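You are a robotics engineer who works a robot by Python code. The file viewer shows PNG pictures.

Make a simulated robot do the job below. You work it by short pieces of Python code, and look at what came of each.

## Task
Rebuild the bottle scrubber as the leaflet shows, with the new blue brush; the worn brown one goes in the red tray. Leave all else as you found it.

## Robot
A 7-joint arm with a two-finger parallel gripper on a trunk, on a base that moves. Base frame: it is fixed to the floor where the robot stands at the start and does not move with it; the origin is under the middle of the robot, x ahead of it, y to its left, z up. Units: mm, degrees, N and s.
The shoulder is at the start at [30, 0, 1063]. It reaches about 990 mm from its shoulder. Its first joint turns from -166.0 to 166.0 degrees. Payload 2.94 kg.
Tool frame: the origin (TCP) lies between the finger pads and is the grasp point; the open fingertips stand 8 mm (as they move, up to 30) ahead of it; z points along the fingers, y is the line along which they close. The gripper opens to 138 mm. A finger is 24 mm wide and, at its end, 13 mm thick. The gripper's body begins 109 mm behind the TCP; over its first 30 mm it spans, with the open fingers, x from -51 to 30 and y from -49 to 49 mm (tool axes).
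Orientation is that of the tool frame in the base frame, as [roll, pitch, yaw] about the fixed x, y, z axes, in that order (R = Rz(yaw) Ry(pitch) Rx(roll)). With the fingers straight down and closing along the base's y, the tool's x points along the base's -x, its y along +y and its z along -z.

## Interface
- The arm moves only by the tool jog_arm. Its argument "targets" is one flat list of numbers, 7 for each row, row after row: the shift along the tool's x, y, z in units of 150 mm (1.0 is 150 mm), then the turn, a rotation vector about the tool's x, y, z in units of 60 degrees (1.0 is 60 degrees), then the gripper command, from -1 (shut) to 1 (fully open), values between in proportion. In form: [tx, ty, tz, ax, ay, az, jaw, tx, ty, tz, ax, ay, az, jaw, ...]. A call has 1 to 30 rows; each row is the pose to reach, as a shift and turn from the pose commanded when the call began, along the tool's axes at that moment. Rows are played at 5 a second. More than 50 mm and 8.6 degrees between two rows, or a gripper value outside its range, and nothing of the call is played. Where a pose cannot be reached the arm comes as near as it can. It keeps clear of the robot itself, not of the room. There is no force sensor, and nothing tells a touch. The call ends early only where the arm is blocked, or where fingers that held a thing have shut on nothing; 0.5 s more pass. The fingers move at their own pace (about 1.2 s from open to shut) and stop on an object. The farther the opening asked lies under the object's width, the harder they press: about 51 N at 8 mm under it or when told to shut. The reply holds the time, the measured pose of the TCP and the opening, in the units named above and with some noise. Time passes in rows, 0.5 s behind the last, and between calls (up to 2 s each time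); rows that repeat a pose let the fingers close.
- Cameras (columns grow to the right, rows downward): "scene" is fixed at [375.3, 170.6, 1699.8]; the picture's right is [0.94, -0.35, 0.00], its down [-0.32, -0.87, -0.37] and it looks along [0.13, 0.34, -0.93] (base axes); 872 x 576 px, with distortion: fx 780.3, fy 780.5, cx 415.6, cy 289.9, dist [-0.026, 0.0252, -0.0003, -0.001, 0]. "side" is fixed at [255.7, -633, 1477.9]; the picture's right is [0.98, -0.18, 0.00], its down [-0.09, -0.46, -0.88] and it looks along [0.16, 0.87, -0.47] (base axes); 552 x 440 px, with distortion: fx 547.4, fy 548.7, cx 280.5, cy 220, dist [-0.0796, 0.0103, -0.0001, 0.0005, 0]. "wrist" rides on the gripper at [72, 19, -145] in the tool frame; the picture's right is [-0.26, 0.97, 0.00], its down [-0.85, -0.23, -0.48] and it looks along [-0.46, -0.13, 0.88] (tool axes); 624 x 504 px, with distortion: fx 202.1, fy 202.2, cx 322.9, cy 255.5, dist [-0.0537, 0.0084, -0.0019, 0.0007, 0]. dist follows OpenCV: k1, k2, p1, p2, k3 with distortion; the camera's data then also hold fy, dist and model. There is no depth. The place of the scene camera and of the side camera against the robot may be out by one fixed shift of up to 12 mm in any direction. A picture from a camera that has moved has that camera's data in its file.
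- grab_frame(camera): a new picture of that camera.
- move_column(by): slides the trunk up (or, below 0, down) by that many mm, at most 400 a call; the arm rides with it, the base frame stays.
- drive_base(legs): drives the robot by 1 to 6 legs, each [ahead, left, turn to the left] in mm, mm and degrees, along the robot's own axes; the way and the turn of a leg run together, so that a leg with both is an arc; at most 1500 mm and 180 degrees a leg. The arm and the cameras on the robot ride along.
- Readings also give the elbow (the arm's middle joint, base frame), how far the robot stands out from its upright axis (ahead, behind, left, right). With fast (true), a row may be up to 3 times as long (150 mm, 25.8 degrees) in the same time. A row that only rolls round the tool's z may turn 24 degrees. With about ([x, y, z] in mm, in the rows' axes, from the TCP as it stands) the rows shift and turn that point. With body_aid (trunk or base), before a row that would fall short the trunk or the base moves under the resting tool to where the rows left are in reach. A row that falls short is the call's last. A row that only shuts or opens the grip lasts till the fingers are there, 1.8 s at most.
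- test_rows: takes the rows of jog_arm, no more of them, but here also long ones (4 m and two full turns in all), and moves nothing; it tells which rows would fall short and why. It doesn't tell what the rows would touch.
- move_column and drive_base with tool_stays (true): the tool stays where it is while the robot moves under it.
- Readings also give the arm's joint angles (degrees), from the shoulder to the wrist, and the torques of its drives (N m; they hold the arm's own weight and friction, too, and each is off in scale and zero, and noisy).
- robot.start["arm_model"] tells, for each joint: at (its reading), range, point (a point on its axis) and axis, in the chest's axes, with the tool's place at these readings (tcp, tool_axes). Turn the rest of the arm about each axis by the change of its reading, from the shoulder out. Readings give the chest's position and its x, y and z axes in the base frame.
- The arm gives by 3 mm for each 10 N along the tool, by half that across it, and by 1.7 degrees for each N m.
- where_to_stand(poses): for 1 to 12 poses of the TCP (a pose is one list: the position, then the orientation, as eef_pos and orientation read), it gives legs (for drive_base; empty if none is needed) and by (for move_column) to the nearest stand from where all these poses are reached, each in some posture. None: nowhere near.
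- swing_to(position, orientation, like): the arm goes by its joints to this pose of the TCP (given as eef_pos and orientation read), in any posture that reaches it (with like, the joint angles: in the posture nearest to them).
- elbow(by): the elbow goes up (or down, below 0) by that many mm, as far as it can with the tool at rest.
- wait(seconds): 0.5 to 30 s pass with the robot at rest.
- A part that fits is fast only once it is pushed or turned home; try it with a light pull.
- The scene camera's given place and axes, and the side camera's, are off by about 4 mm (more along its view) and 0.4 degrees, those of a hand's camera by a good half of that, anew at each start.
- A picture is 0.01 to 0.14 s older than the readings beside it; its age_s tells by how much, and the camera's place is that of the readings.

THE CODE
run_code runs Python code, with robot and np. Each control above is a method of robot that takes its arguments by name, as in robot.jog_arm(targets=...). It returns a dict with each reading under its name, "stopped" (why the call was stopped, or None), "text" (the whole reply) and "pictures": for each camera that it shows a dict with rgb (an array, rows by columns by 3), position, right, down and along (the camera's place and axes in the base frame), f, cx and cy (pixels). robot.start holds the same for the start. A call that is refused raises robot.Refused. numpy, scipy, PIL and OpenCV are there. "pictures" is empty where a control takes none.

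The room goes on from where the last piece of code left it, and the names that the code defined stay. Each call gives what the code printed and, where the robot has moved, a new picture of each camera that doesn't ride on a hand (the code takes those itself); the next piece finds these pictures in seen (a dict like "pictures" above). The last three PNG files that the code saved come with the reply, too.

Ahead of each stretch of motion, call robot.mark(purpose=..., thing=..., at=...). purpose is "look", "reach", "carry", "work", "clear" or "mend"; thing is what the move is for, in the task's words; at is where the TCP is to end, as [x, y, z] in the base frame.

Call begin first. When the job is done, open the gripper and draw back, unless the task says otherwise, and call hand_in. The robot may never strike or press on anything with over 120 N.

Request:
begin()

```text
The code runs in /workdir/runs/start0.
time: 0.0
eef_pos: [114.9, 413.7, 933.6]
orientation: [-176.7, -0.8, 172.5]
finger_gap: 138.1
joint angles: [-62.6, 18.5, 18.4, 110.5, -6.3, 55.3, 91.3]
joint torques: [-0.08, -15.52, 1.0, -8.66, -0.03, 0.05, 0.11]
elbow: [87.6, 134.4, 1395.1]
trunk travel left (down, up): [-283.0, 171.0]
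robot x, y, heading: [2.6, 1.6, 0.0]
stands out: [283.0, 283.0, 511.0, 283.0]
chest position: [-0.1, 1.3, 1062.5]
chest axes: [[1.0, 0.0, 0.0], [0.0, 1.0, 0.0], [0.0, 0.0, 1.0]]
at 0 s; pictures: scene, side
```

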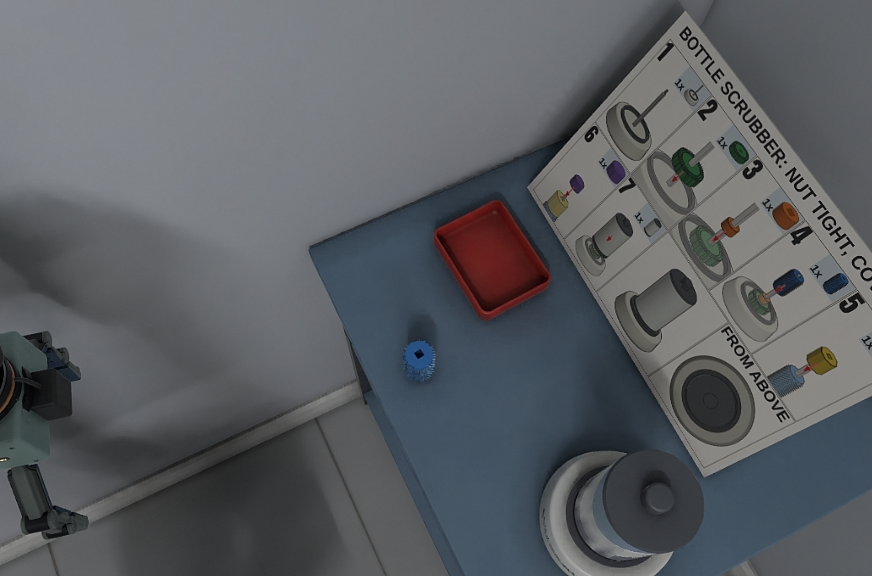

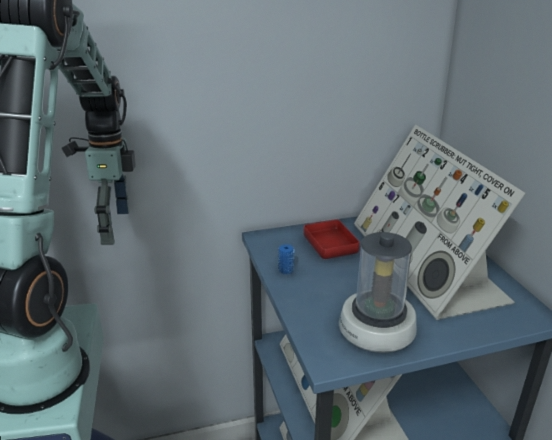

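```python
from PIL import Image
import cv2
s=robot.start
print({k:v for k,v in s.items() if k not in('pictures',)})
for c,p in s['pictures'].items():
    print(c,{k:v for k,v in p.items() if k!='rgb'})
def save(rgb,name,box=None,k=1):
    im=Image.fromarray(rgb)
    if box: im=im.crop(box)
    im=im.resize((int(im.width*k),int(im.height*k)),Image.LANCZOS)
    im.save(name)
save(s['pictures']['scene']['rgb'],'a.png',(510,0,872,480),3)
save(s['pictures']['side']['rgb'],'b.png',(230,110,552,440),4)
w=robot.grab_frame(camera='wrist')
print(w['text'])
save(w['pictures']['wrist']['rgb'],'c.png',None,2)
```

```text
{'stopped': None, 'text': 'time: 0.0\neef_pos: [114.9, 413.7, 933.6]\norientation: [-176.7, -0.8, 172.5]\nfinger_gap: 138.1\njoint angles: [-62.6, 18.5, 18.4, 110.5, -6.3, 55.3, 91.3]\njoint torques: [-0.08, -15.52, 1.0, -8.66, -0.03, 0.05, 0.11]\nelbow: [87.6, 134.4, 1395.1]\ntrunk travel left (down, up): [-283.0, 171.0]\nrobot x, y, heading: [2.6, 1.6, 0.0]\nstands out: [283.0, 283.0, 511.0, 283.0]\nchest position: [-0.1, 1.3, 1062.5]\nchest axes: [[1.0, 0.0, 0.0], [0.0, 1.0, 0.0], [0.0, 0.0, 1.0]]', 'time': 0.0, 'eef_pos': [114.9, 413.7, 933.6], 'orientation': [-176.7, -0.8, 172.5], 'finger_gap': 138.1, 'joint angles': [-62.6, 18.5, 18.4, 110.5, -6.3, 55.3, 91.3], 'joint torques': [-0.08, -15.52, 1.0, -8.66, -0.03, 0.05, 0.11], 'elbow': [87.6, 134.4, 1395.1], 'trunk travel left (down, up)': [-283.0, 171.0], 'robot x, y, heading': [2.6, 1.6, 0.0], 'stands out': [283.0, 283.0, 511.0, 283.0], 'chest position': [-0.1, 1.3, 1062.5], 'chest axes': [[1.0, 0.0, 0.0], [0.0, 1.0, 0.0], [0.0, 0.0, 1.0]], 'arm_model': {'at': [-62.58, 18.54, 18.35, 110.55, -6.29, 55.32, 91.34], 'range': [[-164.0, 164.0], [-84.0, 118.0], [-147.0, 147.0], [2.0, 147.0], [-164.0, 164.0], [-115.0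, 115.0], [-172.0, 172.0]], 'point': [[30.0, 0.0, -140.0], [30.0, 0.0, 0.0], [45.8, 30.5, 102.4], [87.3, 133.9, 331.0], [102.0, 242.1, 288.8], [119.9, 428.9, 142.3], [118.5, 425.0, 72.5]], 'axis': [[0.0, 0.0, -1.0], [-0.8876, 0.4606, 0.0], [0.1465, 0.2823, 0.9481], [-0.98, 0.1721, 0.1001], [0.0749, 0.7846, -0.6154], [-0.9943, 0.1058, 0.0138], [-0.0198, -0.0559, -0.9982]], 'slides': [False, False, False, False, False, False, False], 'tcp': [114.5, 413.7, -129.2], 'tool_axes': [[-0.9916, 0.1289, 0.0125], [0.128, 0.9901, -0.058], [-0.0198, -0.0559, -0.9982]]}}
scene {'position': array([ 375.3,  170.6, 1699.8]), 'right': array([ 0.9378, -0.3473,  0.    ]), 'down': array([-0.3231, -0.8723, -0.367 ]), 'along': array([ 0.1275,  0.3442, -0.9302]), 'f': 780.3, 'cx': 415.6, 'cy': 289.9, 'fy': 780.5, 'dist': array([-0.026 ,  0.0252, -0.0003, -0.001 ,  0.    ]), 'model': 'radial', 'age_s': 0.07}
wrist {'position': array([  48.1,  449.6, 1079.5]), 'right': array([ 0.3826,  0.9219, -0.0608]), 'down': array([ 0.8224, -0.3098,  0.4771]), 'along': array([ 0.421 , -0.2325, -0.8768]), 'f': 202.1, 'cx': 322.9, 'cy': 255.5, 'fy': 202.2, 'dist': array([-0.0537,  0.0084, -0.0019,  0.0007,  0.    ]), 'model': 'radial', 'age_s': 0.03}
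side {'position': array([ 255.7, -633. , 1477.9]), 'right': array([ 0.983 , -0.1834,  0.    ]), 'down': array([-0.0862, -0.462 , -0.8827]), 'along': array([ 0.1618,  0.8677, -0.47  ]), 'f': 547.4, 'cx': 280.5, 'cy': 220.0, 'fy': 548.7, 'dist': array([-0.0796,  0.0103, -0.0001,  0.0005,  0.    ]), 'model': 'radial', 'age_s': 0.074}
taken
at 0 s; pictures: a.png, b.png, c.png
```

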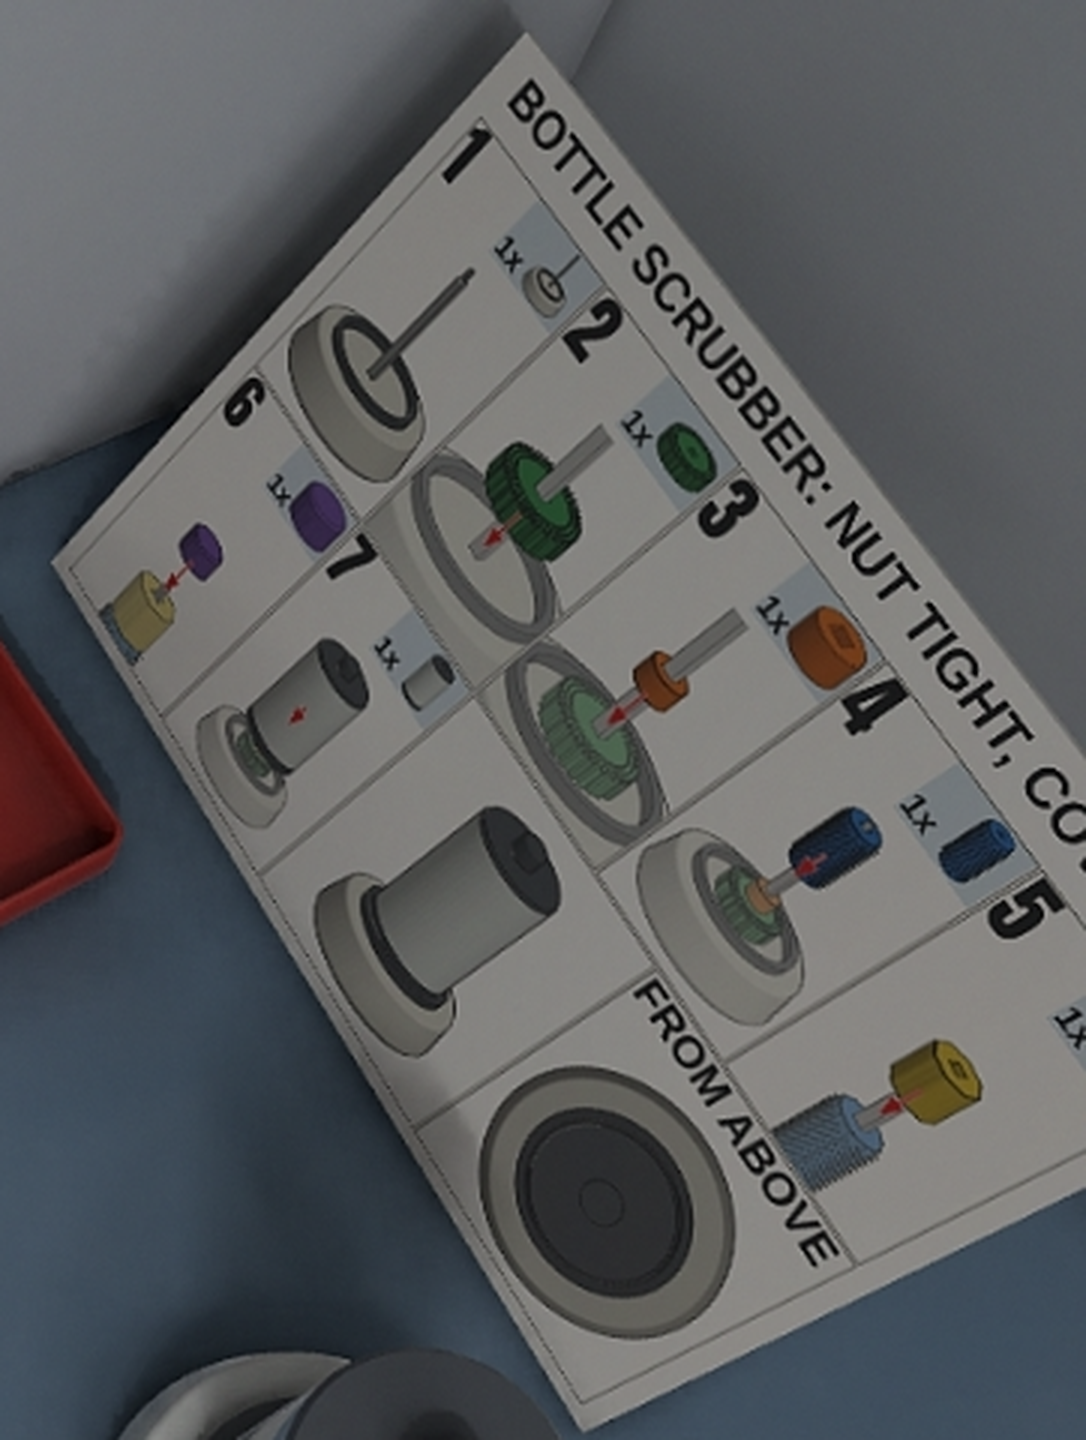

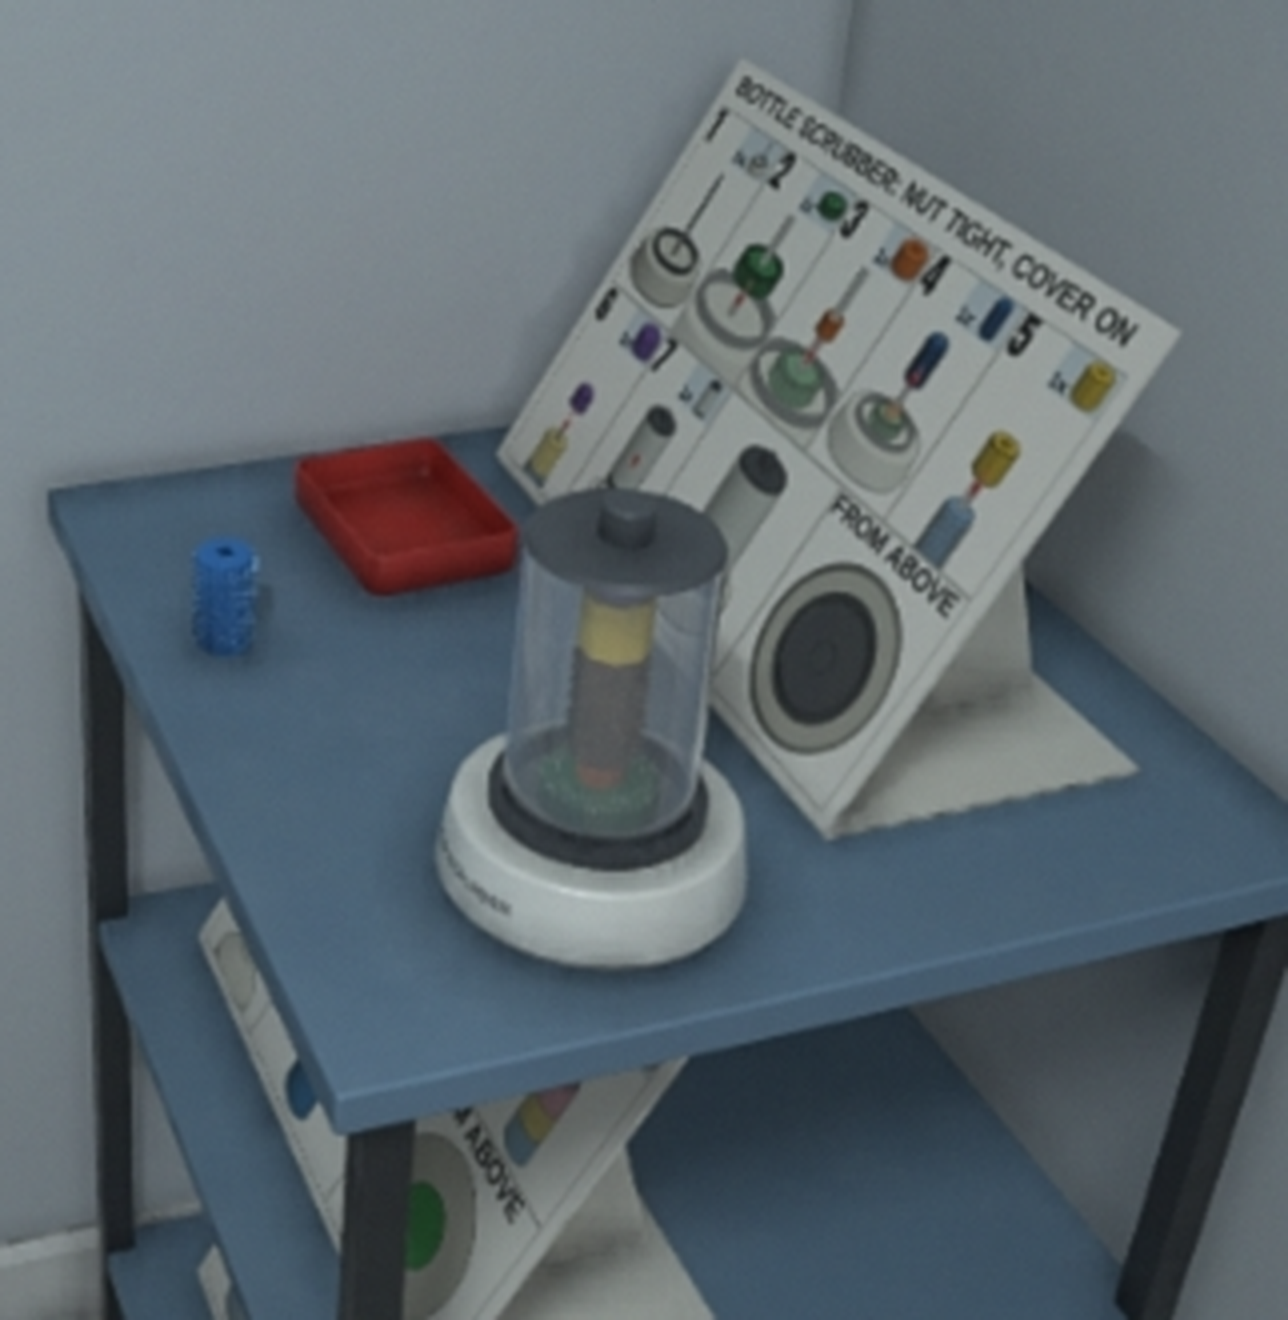

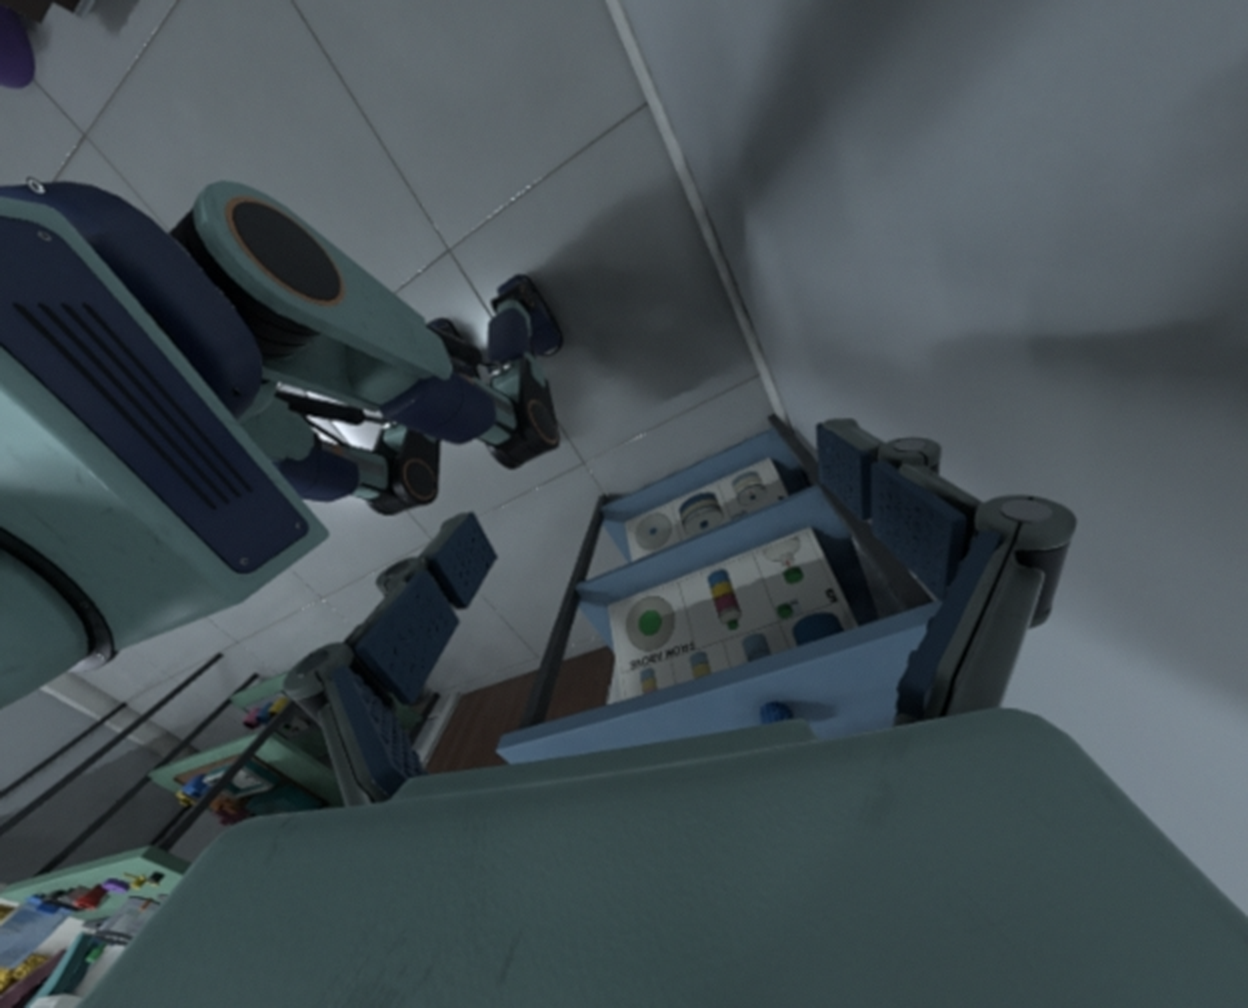

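```python
from scipy.spatial.transform import Rotation as Rot
from scipy.optimize import least_squares
def Kof(p): return np.array([[p['f'],0,p['cx']],[0,p.get('fy',p['f']),p['cy']],[0,0,1.]])
def Rof(p): return np.stack([p['right'],p['down'],p['along']],1)
def ray(p,uv):
    x=cv2.undistortPointsIter(np.array([[uv]],float),Kof(p),np.array(p['dist']),None,None,(3,50,1e-9))[0,0]
    d=Rof(p)@np.array([x[0],x[1],1]); return np.array(p['position'],float),d/np.linalg.norm(d)
def proj(p,X):
    X=np.atleast_2d(np.array(X,float))
    Y=(X-p['position'])@np.linalg.inv(Rof(p)).T
    u,_=cv2.projectPoints(Y,np.zeros(3),np.zeros(3),Kof(p),np.array(p['dist']))
    return u[:,0].squeeze()
def onz(p,uv,z):
    o,d=ray(p,uv); return o+d*(z-o[2])/d[2]
def tri(*obs):
    A=np.zeros((3,3));b=np.zeros(3)
    for p,uv in obs:
        o,d=ray(p,uv);M=np.eye(3)-np.outer(d,d);A+=M;b+=M@o
    X=np.linalg.solve(A,b)
    return X,[np.round(proj(p,X)-uv,1) for p,uv in obs]
from PIL import ImageDraw
def zoom(p,name,box,k,pts=None,gain=1,grid=10,curves=None):
    rgb=p['rgb'] if isinstance(p,dict) else p
    rgb=np.clip(rgb.astype(float)*gain,0,255).astype(np.uint8)
    im=Image.fromarray(rgb).crop(box)
    im=im.resize((int(im.width*k),int(im.height*k)),Image.BICUBIC)
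    d=ImageDraw.Draw(im)
    f=lambda u,v:((u+.5-box[0])*k,(v+.5-box[1])*k)
    if grid:
        for u in range((box[0]//grid+1)*grid,box[2],grid):
            x=f(u,0)[0]; d.line([x,0,x,8],fill='yellow'); d.text((x+1,8),str(u),fill='yellow')
            for v in range((box[1]//grid+1)*grid,box[3],grid):
                d.point(f(u,v),fill='yellow')
        for v in range((box[1]//grid+1)*grid,box[3],grid):
            y=f(0,v)[1]; d.line([0,y,8,y],fill='yellow'); d.text((9,y-4),str(v),fill='yellow')
    if pts is not None:
        for q in np.atleast_2d(pts):
            x,y=f(*q); d.ellipse([x-2,y-2,x+2,y+2],outline='red')
    if curves is not None:
        for c in curves:
            d.line([f(*q) for q in c],fill=(0,255,0))
    im.save(name)
def avg(cam,n=8):
    ps=[robot.grab_frame(camera=cam)['pictures'][cam] for i in range(n)]
    p=dict(ps[-1]); p['rgb']=np.mean([q['rgb'].astype(float) for q in ps],0).round().astype(np.uint8)
    for k in('position','right','down','along'): p[k]=np.mean([q[k] for q in ps],0)
    return p
S0=avg('scene');D0=avg('side')
zoom(S0,'a.png',(380,310,460,400),10,gain=1.5)
zoom(S0,'b.png',(525,430,725,576),6,gain=1.5)
zoom(D0,'c.png',(325,220,435,360),8,gain=1.3)
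print(robot.grab_frame(camera='side'))
```

```text
{'stopped': None, 'text': 'taken', 'taken': '', 'pictures': {'side': {'position': array([ 255.7, -633. , 1477.9]), 'right': array([ 0.983 , -0.1834,  0.    ]), 'down': array([-0.0862, -0.462 , -0.8827]), 'along': array([ 0.1618,  0.8677, -0.47  ]), 'f': 547.4, 'cx': 280.5, 'cy': 220.0, 'fy': 548.7, 'dist': array([-0.0796,  0.0103, -0.0001,  0.0005,  0.    ]), 'model': 'radial', 'age_s': 0.074, 'rgb': array([[[  9,  12,  14],
        [ 46,  50,  53],
        [ 47,  51,  55],
        ...,
        [107, 117, 124],
        [107, 118, 124],
        [108, 119, 124]],

       [[  8,  12,  14],
        [ 43,  47,  50],
        [ 44,  49,  52],
        ...,
        [107, 117, 124],
        [108, 118, 125],
        [107, 117, 124]],

       [[ 12,  15,  18],
        [ 40,  44,  47],
        [ 42,  46,  50],
        ...,
        [109, 119, 125],
        [108, 119, 125],
        [108, 119, 126]],

       ...,

       [[ 32,  55,  55],
        [123, 153, 152],
        [127, 161, 160],
        ...,
        [ 95, 105, 110],
        [ 97, 107, 112],
        [ 96, 106, 111]],

       [[ 35,  57,  57],
        [123, 152, 152],
        [126, 160, 159],
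        ...,
        [ 97, 106, 111],
        [ 97, 107, 112],
        [ 97, 107, 112]],

       [[ 35,  58,  58],
        [128, 157, 157],
        [131, 165, 164],
        ...,
        [ 98, 107, 112],
        [ 98, 108, 112],
        [ 97, 108, 112]]], shape=(440, 552, 3), dtype=uint8)}}}
at 0 s; pictures: a.png, b.png, c.png
```

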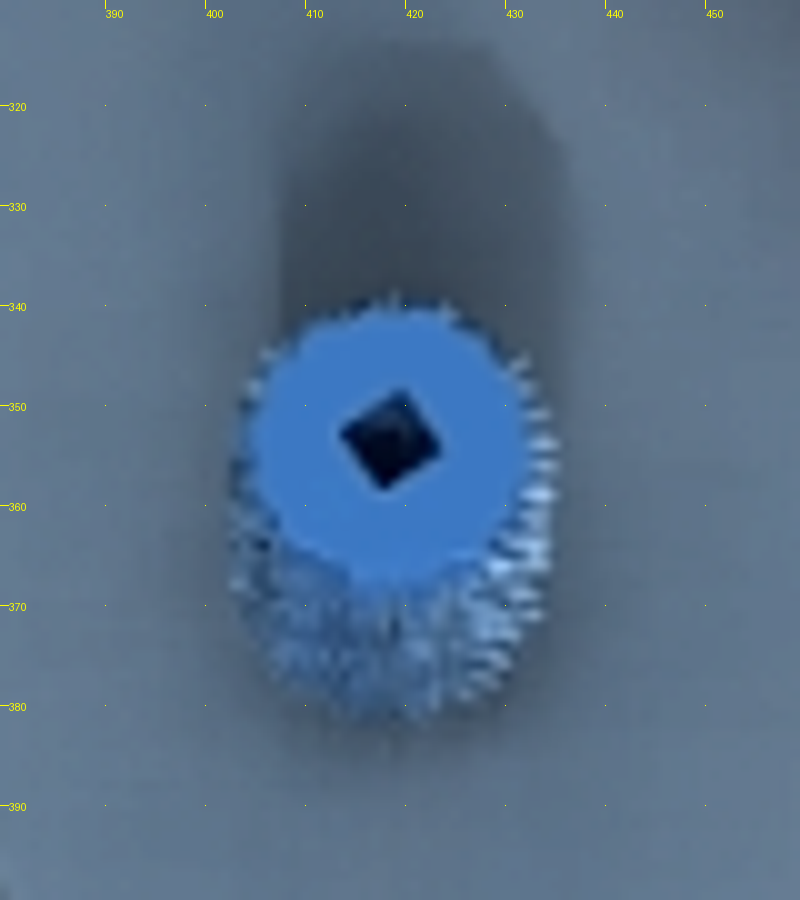

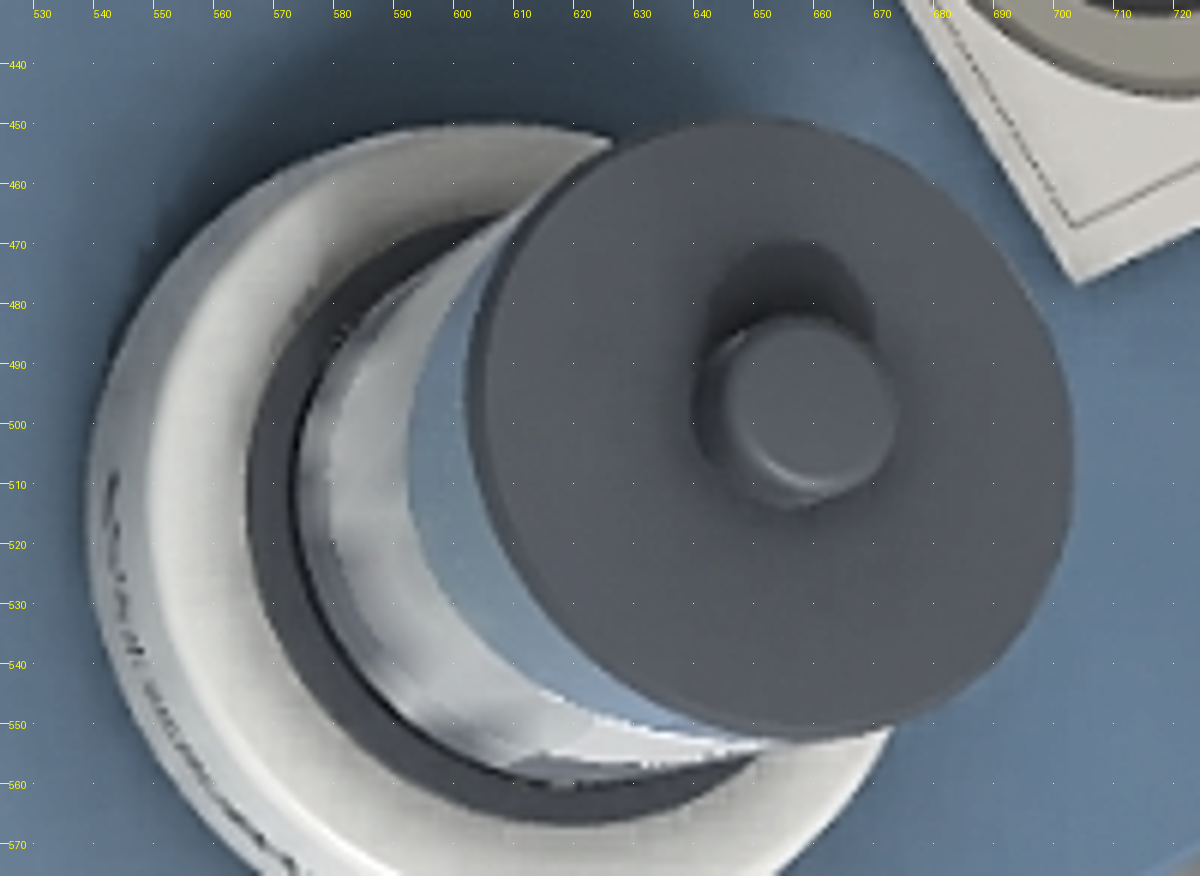

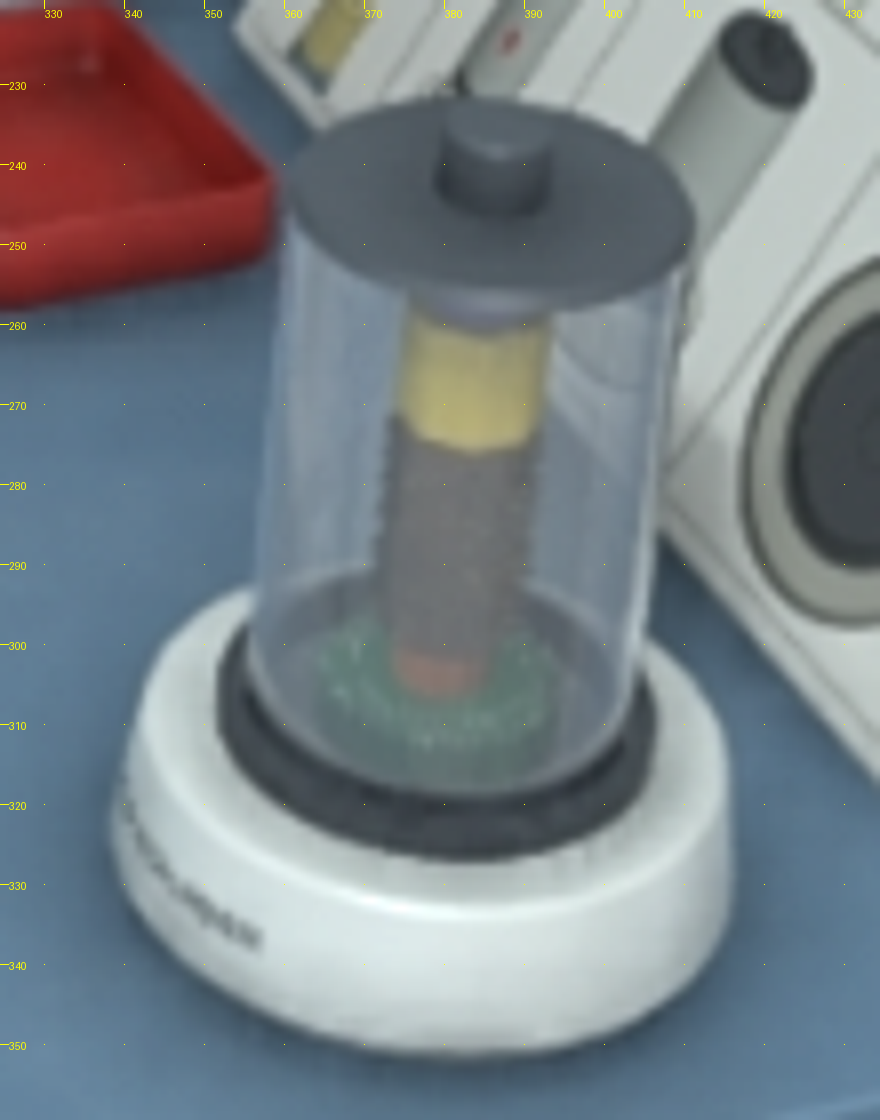

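```python
np.set_printoptions(precision=2,suppress=True)
zoom(D0,'a.png',(235,205,365,285),9,gain=1.3)
zoom(S0,'b.png',(295,170,565,330),4,gain=1.5)
print('knob',tri((S0,(659.5,496.5)),(D0,(386.8,235.5))))
print('blue',tri((S0,(418.5,353.4)),(D0,(286,247.7))))
print('corner',tri((S0,(309,246.5)),(D0,(242,233))))
print('leaf BR',tri((S0,(704,476.5)),(D0,(437.5,319))))
print('leaf BL',tri((S0,(527,187)),(D0,(353.7,223.5))))
print('leaf TL',tri((S0,(685,11)),(D0,(415,124.5))))
```

```text
knob (array([604.12, 173.38, 990.97]), [array([-3.4,  0.5]), array([ 1.6, -0.4])])
blue (array([466.63, 415.17, 837.65]), [array([-2.3,  0.5]), array([ 1.2, -0.1])])
corner (array([389.7 , 621.17, 769.53]), [array([-2.5,  0.5]), array([1.3, 0. ])])
leaf BR (array([733.79, 175.85, 779.78]), [array([-1.2,  0.2]), array([ 0.7, -0.2])])
leaf BL (array([688.28, 597.43, 781.8 ]), [array([-2.7,  0.7]), array([ 1.3, -0.3])])
leaf TL (array([ 837.68,  610.59, 1045.19]), [array([-3.6,  1.3]), array([ 1.4, -0.6])])
at 0 s; pictures: a.png, b.png
```

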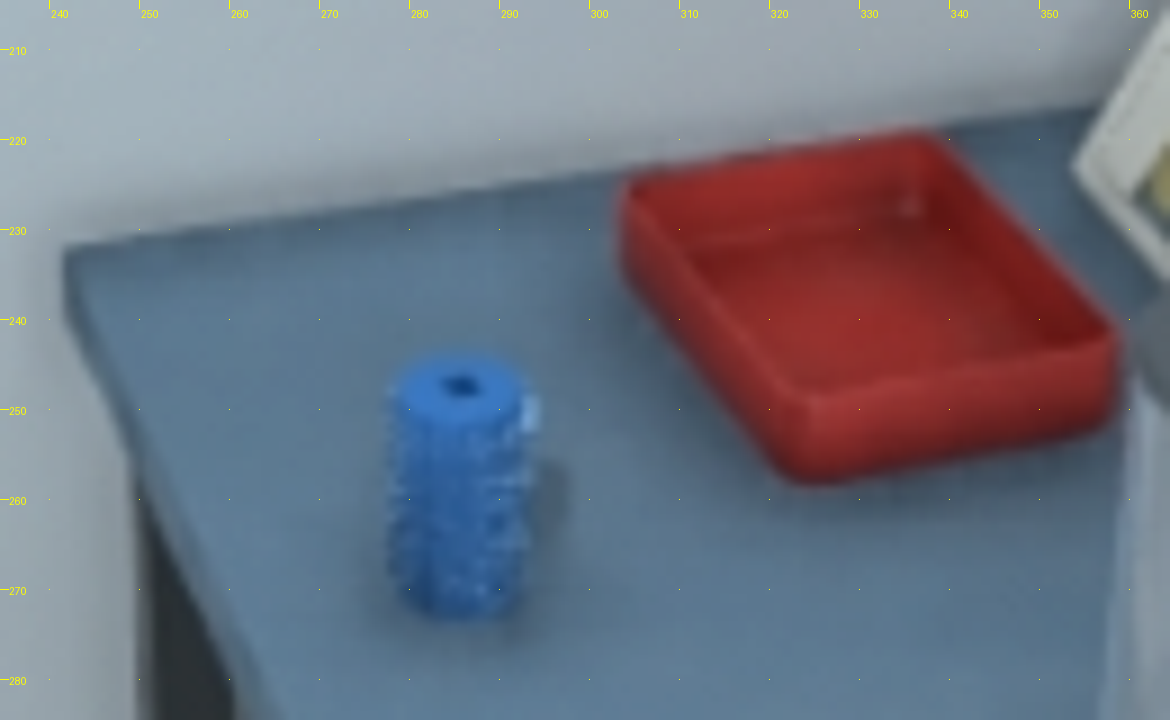

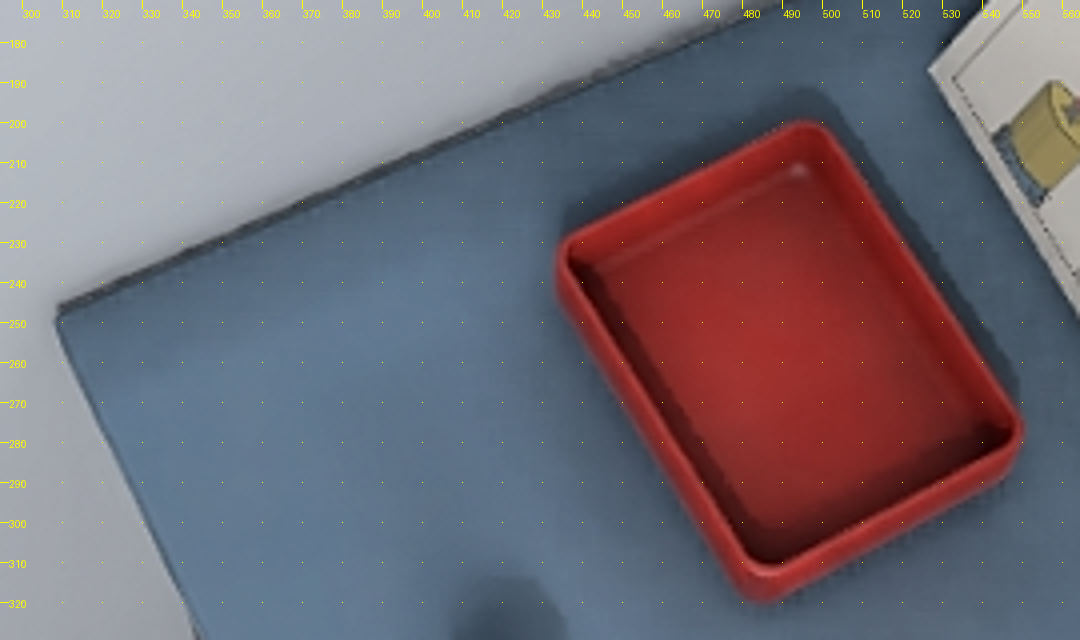

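```python
def circ(c,r,z,n=48):
    t=np.linspace(0,2*np.pi,n+1); return np.stack([c[0]+r*np.cos(t),c[1]+r*np.sin(t),np.full(n+1,z)],1)
print('wall',onz(S0,(0,565),0),onz(S0,(360,397),0))
print('table',onz(D0,(315,385.5),778),onz(D0,(551,331),778),onz(S0,(462,575),778),onz(S0,(309,249),778))
for a,b in [((434,232),(303.5,224.5)),((498,199),(337.5,219)),((551,278),(359,241.5)),((484,314),(324,249))]: print('tray',tri((S0,a),(D0,b)))
A=(601,173.4)
zoom(D0,'a.png',(325,220,435,360),8,gain=1.3,curves=[proj(D0,circ(A,r,z)) for r,z in[(13,991),(13,973),(47,973),(76,778),(17,905),(17,936),(54,820)]])
poses=[[604,173,1165,180,0,180],[604,173,900,180,0,180],[595,495,835,180,0,180],[467,415,835,180,0,180],[480,220,810,180,0,180],[620,340,1165,180,0,180],[595,495,1000,180,0,180]]
print(robot.where_to_stand(poses=poses)['text'])
```

```text
wall [-408.55  524.53    0.  ] [403.56 602.55   0.  ]
table [443.39  45.44 778.  ] [942.73  95.57 778.  ] [431.7  173.77 778.  ] [391.8  613.17 778.  ]
tray (array([542.83, 566.07, 809.62]), [array([-2.8,  0.6]), array([ 1.4, -0.2])])
tray (array([637.34, 581.98, 808.26]), [array([-2.6,  0.6]), array([ 1.3, -0.2])])
tray (array([655.93, 456.95, 810.16]), [array([-2.8,  0.6]), array([ 1.4, -0.3])])
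tray (array([562.99, 442.69, 807.27]), [array([-1.4,  0.3]), array([ 0.7, -0.1])])
legs: [[150.0, 150.0, 0.0]]
by: 100.0
at 0 s; pictures: scene, side, a.png
```

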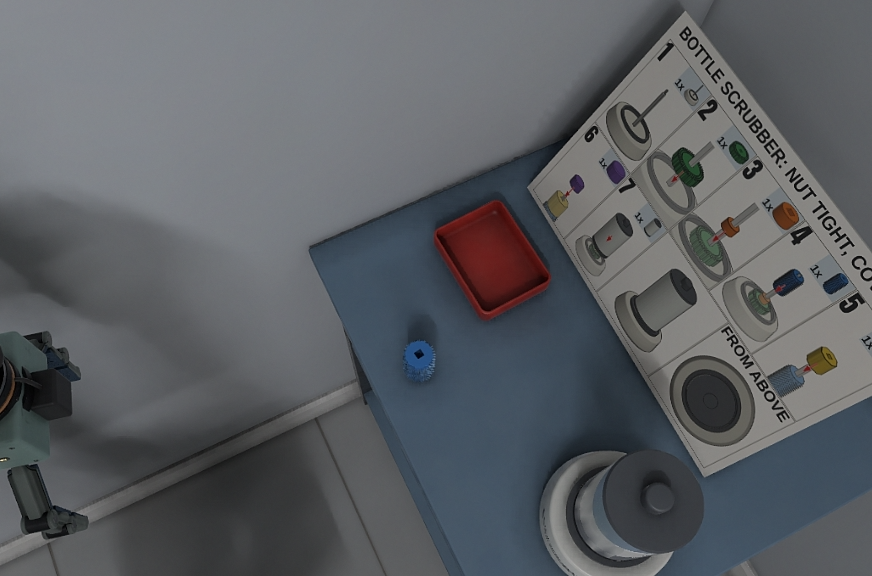

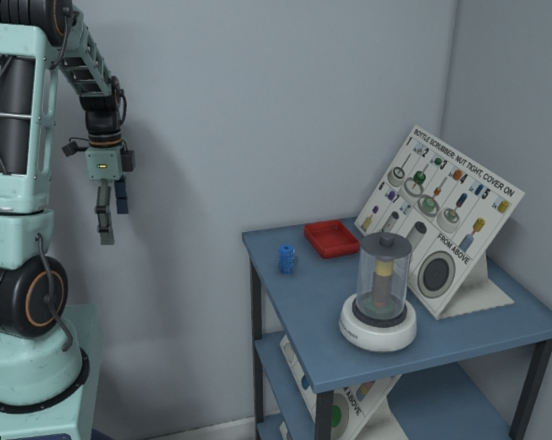

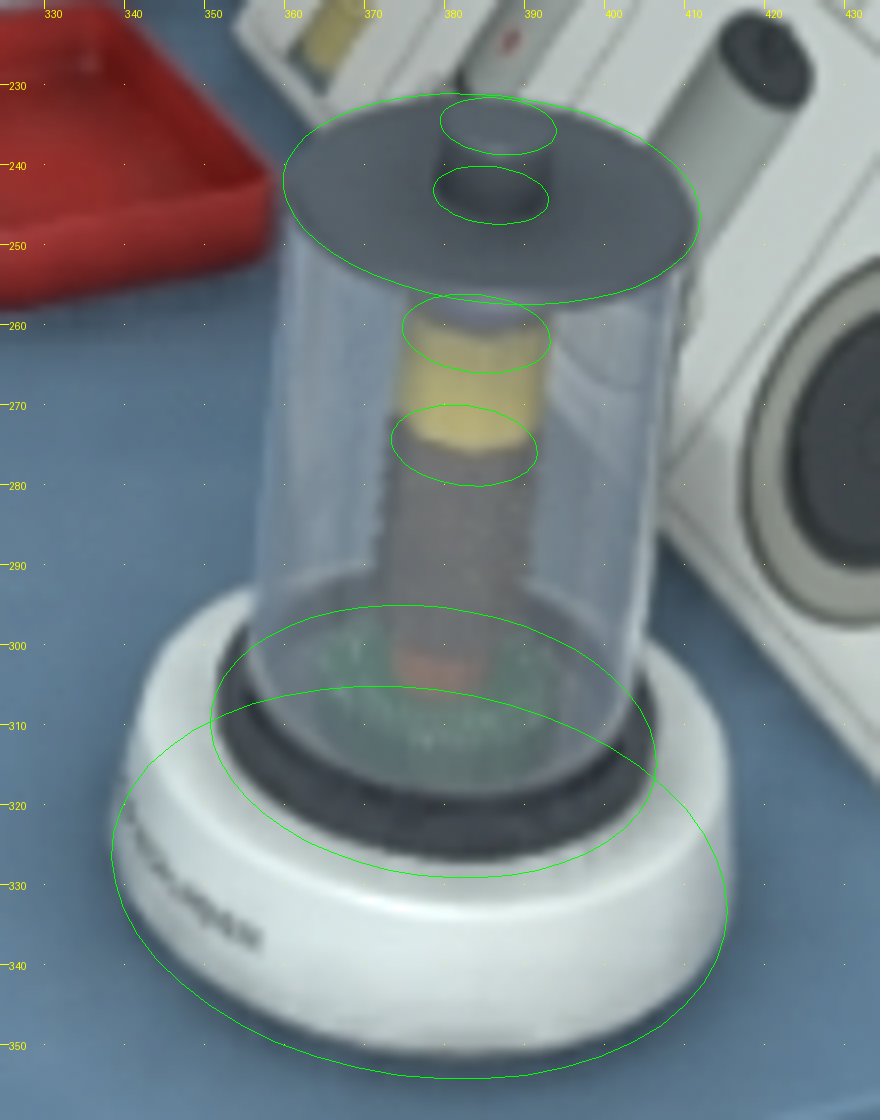

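```python
def Rm(o): return Rot.from_euler('xyz',o,degrees=True).as_matrix()
def Rz(a): return Rot.from_euler('z',a,degrees=True).as_matrix()
def Rd(yaw): return Rm([180,0,yaw])
class St: pass
C=St(); LOG=[]
def split(R,near):
    y=np.degrees(np.arctan2(R[1,0]+R[0,1],R[0,0]-R[1,1])); y+=360*np.round((near-y)/360)
    return y,Rot.from_matrix(R@Rd(y).T).as_rotvec(degrees=True)
def sync(r):
    C.p=np.array(r['eef_pos'],float); C.yaw,C.tilt=split(Rm(r['orientation']),C.yaw)
def rep(r):
    C.last=r; y,t=split(Rm(r['orientation']),C.yaw)
    LOG.append((C.p.copy(),C.yaw,r['eef_pos'],y,t,r['joint angles'],r['joint torques']))
    print('t',r['time'],'stop',r['stopped'],'pos',r['eef_pos'],'yaw %.1f'%y,'tilt',t[:2],'gap',r['finger_gap'],'| cmd',C.p,'%.1f'%C.yaw,'\n   q',r['joint angles'],'tau',r['joint torques'],'chest',r['chest position'])
C.yaw=180;C.gap=138;sync(robot.start)
def Rc(yaw,tilt): return Rot.from_rotvec(tilt,degrees=True).as_matrix()@Rd(yaw)
def torows(states):
    R0=Rc(C.yaw,C.tilt); out=[]
    for s in states:
        R=Rc(s[3],s[5:8])
        out+=list(R0.T@(s[:3]-C.p)/150)+list(Rot.from_matrix(R0.T@R).as_rotvec(degrees=True)/60)+[float(np.clip(s[4]/69-1,-1,1))]
    return [float(v) for v in out]
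def plan(wps,v=40,w=7.5,gv=22,sm=2.0,tilt=(0,0,0)):
    # wps: (x,y,z,yaw,gap[,speed mm/row]); piecewise linear in time, then box-smoothed (rounds corners, eases ends)
    P=[np.r_[C.p,C.yaw,C.gap,C.tilt]];T=[0]
    for q in wps:
        s=np.r_[q[:5],tilt].astype(float); vv=q[5] if len(q)>5 else v
        d=s-P[-1]; T.append(T[-1]+max(np.linalg.norm(d[:3])/vv,abs(d[3])/w,abs(d[4])/gv,1e-3));P.append(s)
    P=np.array(P);T=np.array(T); n=int(np.ceil(T[-1]+sm)); T=T*(n-sm)/T[-1]
    out=[]
    for i in range(1,n+1):
        ts=np.linspace(i-sm,i,41); out.append([np.interp(ts,T,P[:,k]).mean() for k in range(8)])
    return np.array(out)
def play(states,**kw):
    assert len(states)<=30,len(states)
    r=robot.jog_arm(targets=torows(states),**kw)
    s=states[-1]; C.p=s[:3].copy();C.yaw=s[3];C.gap=s[4];C.tilt=s[5:8].copy()
    rep(r)
    if r['stopped']: print(r['text'])
    return r
def go(*wps,**kw): return play(plan(wps,**kw))
robot.mark(purpose='reach',thing='cover',at=[602,173,1065])
r=robot.move_column(by=80); sync(r); rep(r)
st=plan([(350,300,1065,177,100),(602,173,1065,180,70)])
print(len(st)); t=robot.test_rows(targets=torows(st)); print(t['text'])
```

```text
t 1.5 stop None pos [114.0, 414.3, 1012.7] yaw 172.5 tilt [-3.17  1.22] gap 138.1 | cmd [ 114.   414.3 1012.7] 172.5 
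   q [-62.6, 18.6, 18.3, 110.6, -6.3, 55.3, 91.3] tau [0.21, -15.81, 1.02, -8.97, 0.0, 0.11, 0.04] chest [-0.3, 1.1, 1141.5]
16
every row is in reach
at 2 s; pictures: scene, side
```

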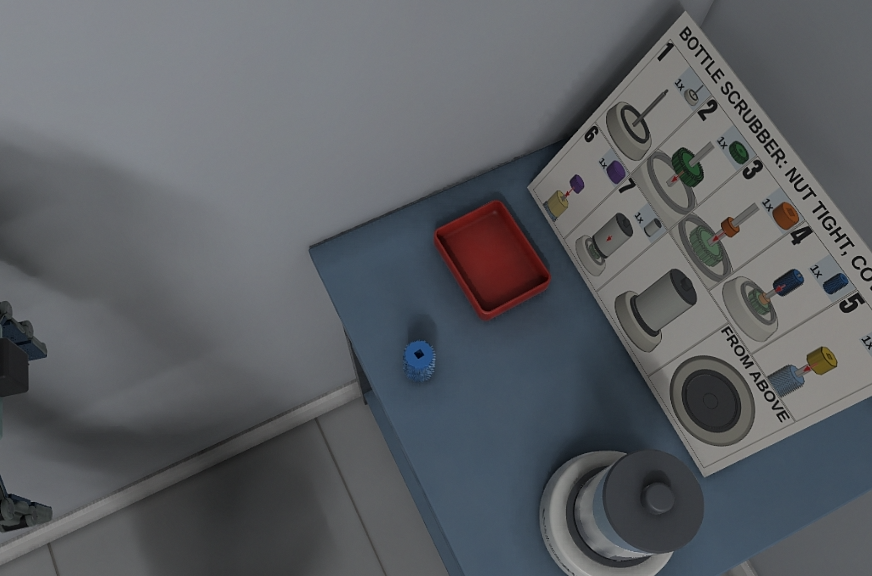

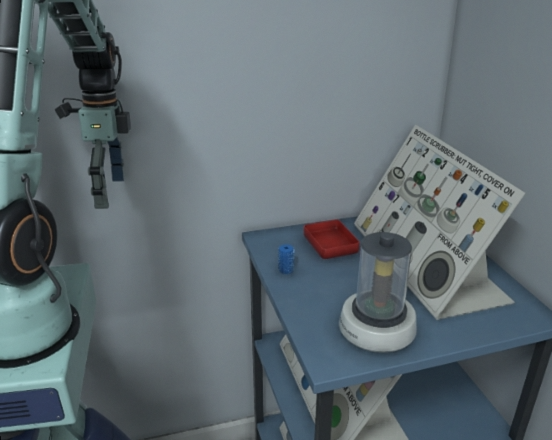

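```python
S1=avg('scene');D1=avg('side');R1=C.last
r=play(st)
print(list(r['pictures']))
W={}
def snap(name,n=6):
    W[name]=dict(w=avg('wrist',n),d=avg('side',n),s=avg('scene',n),r=C.last,cmd=(C.p.copy(),C.yaw))
    return W[name]
v=snap('k0')
for i in range(3):
    q=robot.grab_frame(camera='wrist')['pictures']['wrist'];print(q['position'],np.array2string(q['along'],precision=4))
zoom(v['w'],'a.png',(0,0,624,504),2,gain=1.3,grid=50,curves=[proj(v['w'],circ((604,173.4),r,z)) for r,z in[(13,991),(46,973)]])
```

```text
t 5.2 stop None pos [602.6, 173.0, 1066.5] yaw 180.2 tilt [-0.2  0.3] gap 69.2 | cmd [ 602.  173. 1065.] 180.0 
   q [-15.2, 39.0, 2.8, 66.8, -1.8, 74.5, 17.6] tau [-0.56, -24.05, 0.43, -10.05, -0.11, -0.08, 0.13] chest [-0.3, 1.1, 1141.5]
[]
[ 531.7  191.9 1211.2] [ 0.4558 -0.1235 -0.8815]
[ 531.7  191.9 1211.2] [ 0.4558 -0.1235 -0.8815]
[ 531.7  191.9 1211.2] [ 0.4558 -0.1235 -0.8815]
at 5 s; pictures: scene, side, a.png
```

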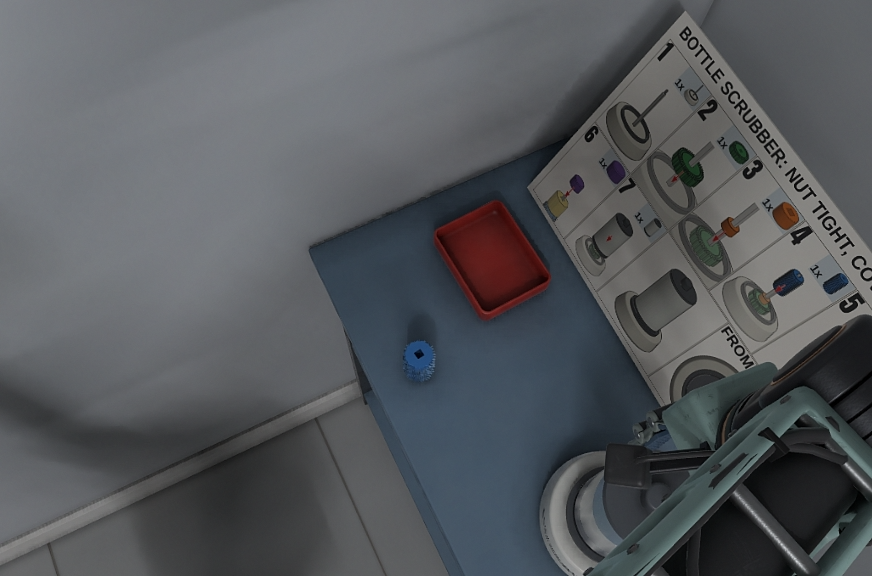

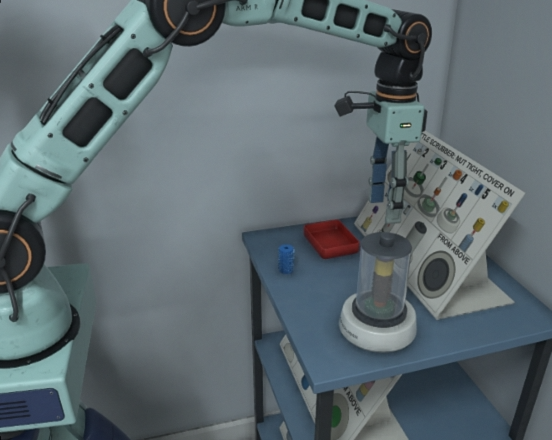

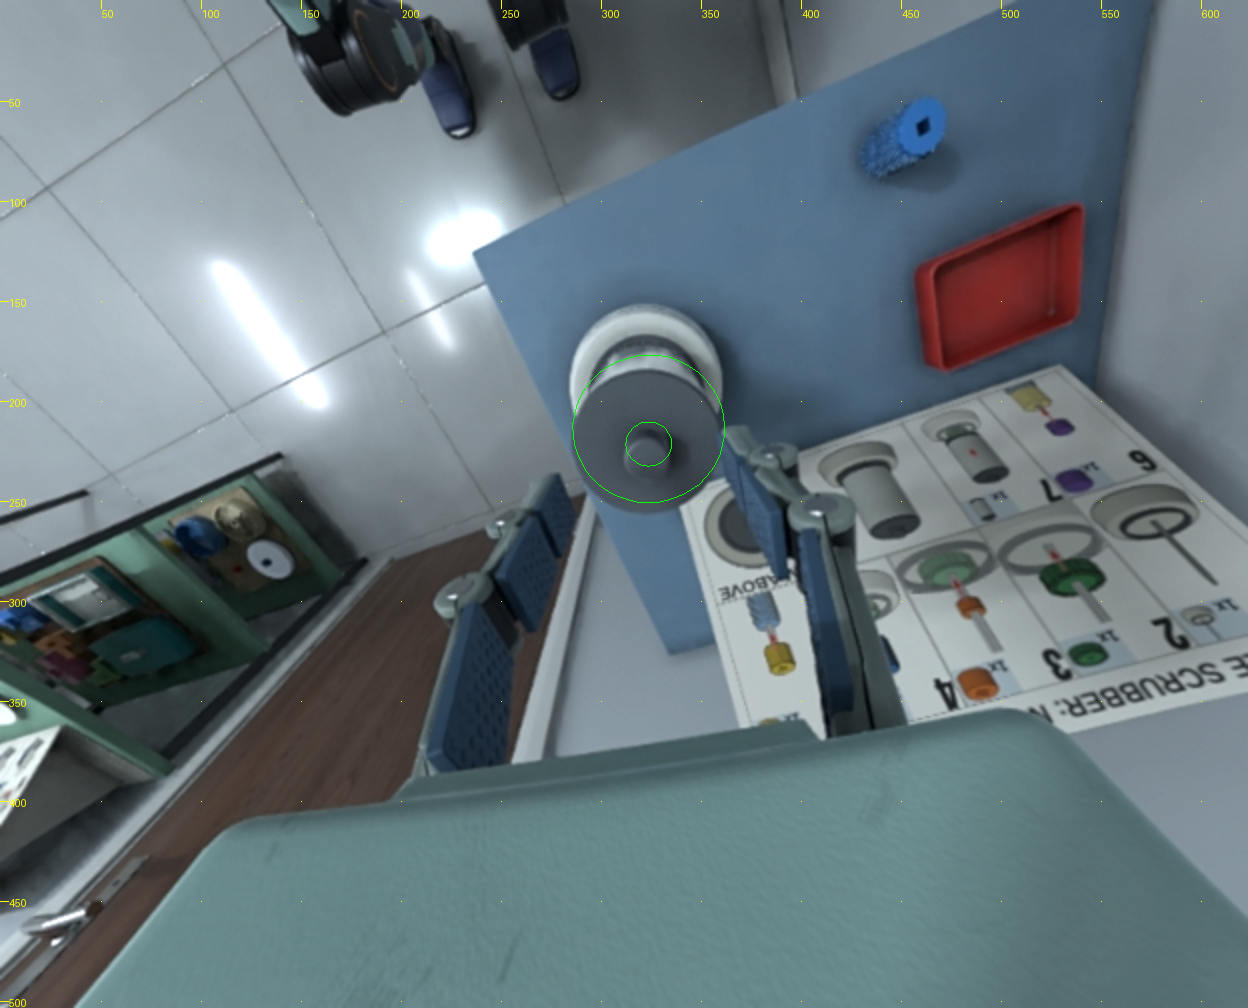

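```python
r=robot.drive_base(legs=[[55,180,0]],tool_stays=True); rep(r); print(r['text'])
v=snap('k1')
zoom(v['w'],'a.png',(225,110,385,270),7,gain=1.4)
zoom(v['w'],'b.png',(410,35,560,200),7,gain=1.4)
zoom(v['d'],'c.png',(325,80,445,260),7,gain=1.4,pts=proj(v['d'],[np.array(r['eef_pos'])+Rm(r['orientation'])@[x,y,26] for x in(-12,12) for y in(-47.6,-34.6,34.6,47.6)]))
```

```text
t 9.6 stop None pos [602.1, 171.3, 1066.4] yaw 180.0 tilt [-0.  0.] gap 69.2 | cmd [ 602.  173. 1065.] 180.0 
   q [0.9, 25.4, 0.1, 89.2, -0.1, 65.6, -0.9] tau [0.12, -18.93, 0.14, -9.85, -0.03, 0.02, 0.05] chest [54.8, 179.0, 1142.6]
time: 9.6
eef_pos: [602.1, 171.3, 1066.4]
orientation: [-180.0, 0.0, -180.0]
finger_gap: 69.2
joint angles: [0.9, 25.4, 0.1, 89.2, -0.1, 65.6, -0.9]
joint torques: [0.12, -18.93, 0.14, -9.85, -0.03, 0.02, 0.05]
elbow: [269.7, 176.6, 1452.1]
trunk travel left (down, up): [-363.0, 91.0]
robot x, y, heading: [55.1, 180.9, -0.0]
stands out: [598.0, 283.0, 283.0, 283.0]
chest position: [54.8, 179.0, 1142.6]
chest axes: [[1.0, -0.001, 0.0], [0.001, 1.0, 0.0002], [0.0, -0.0002, 1.0]]
at 10 s; pictures: scene, side, a.png, b.png, c.png
```

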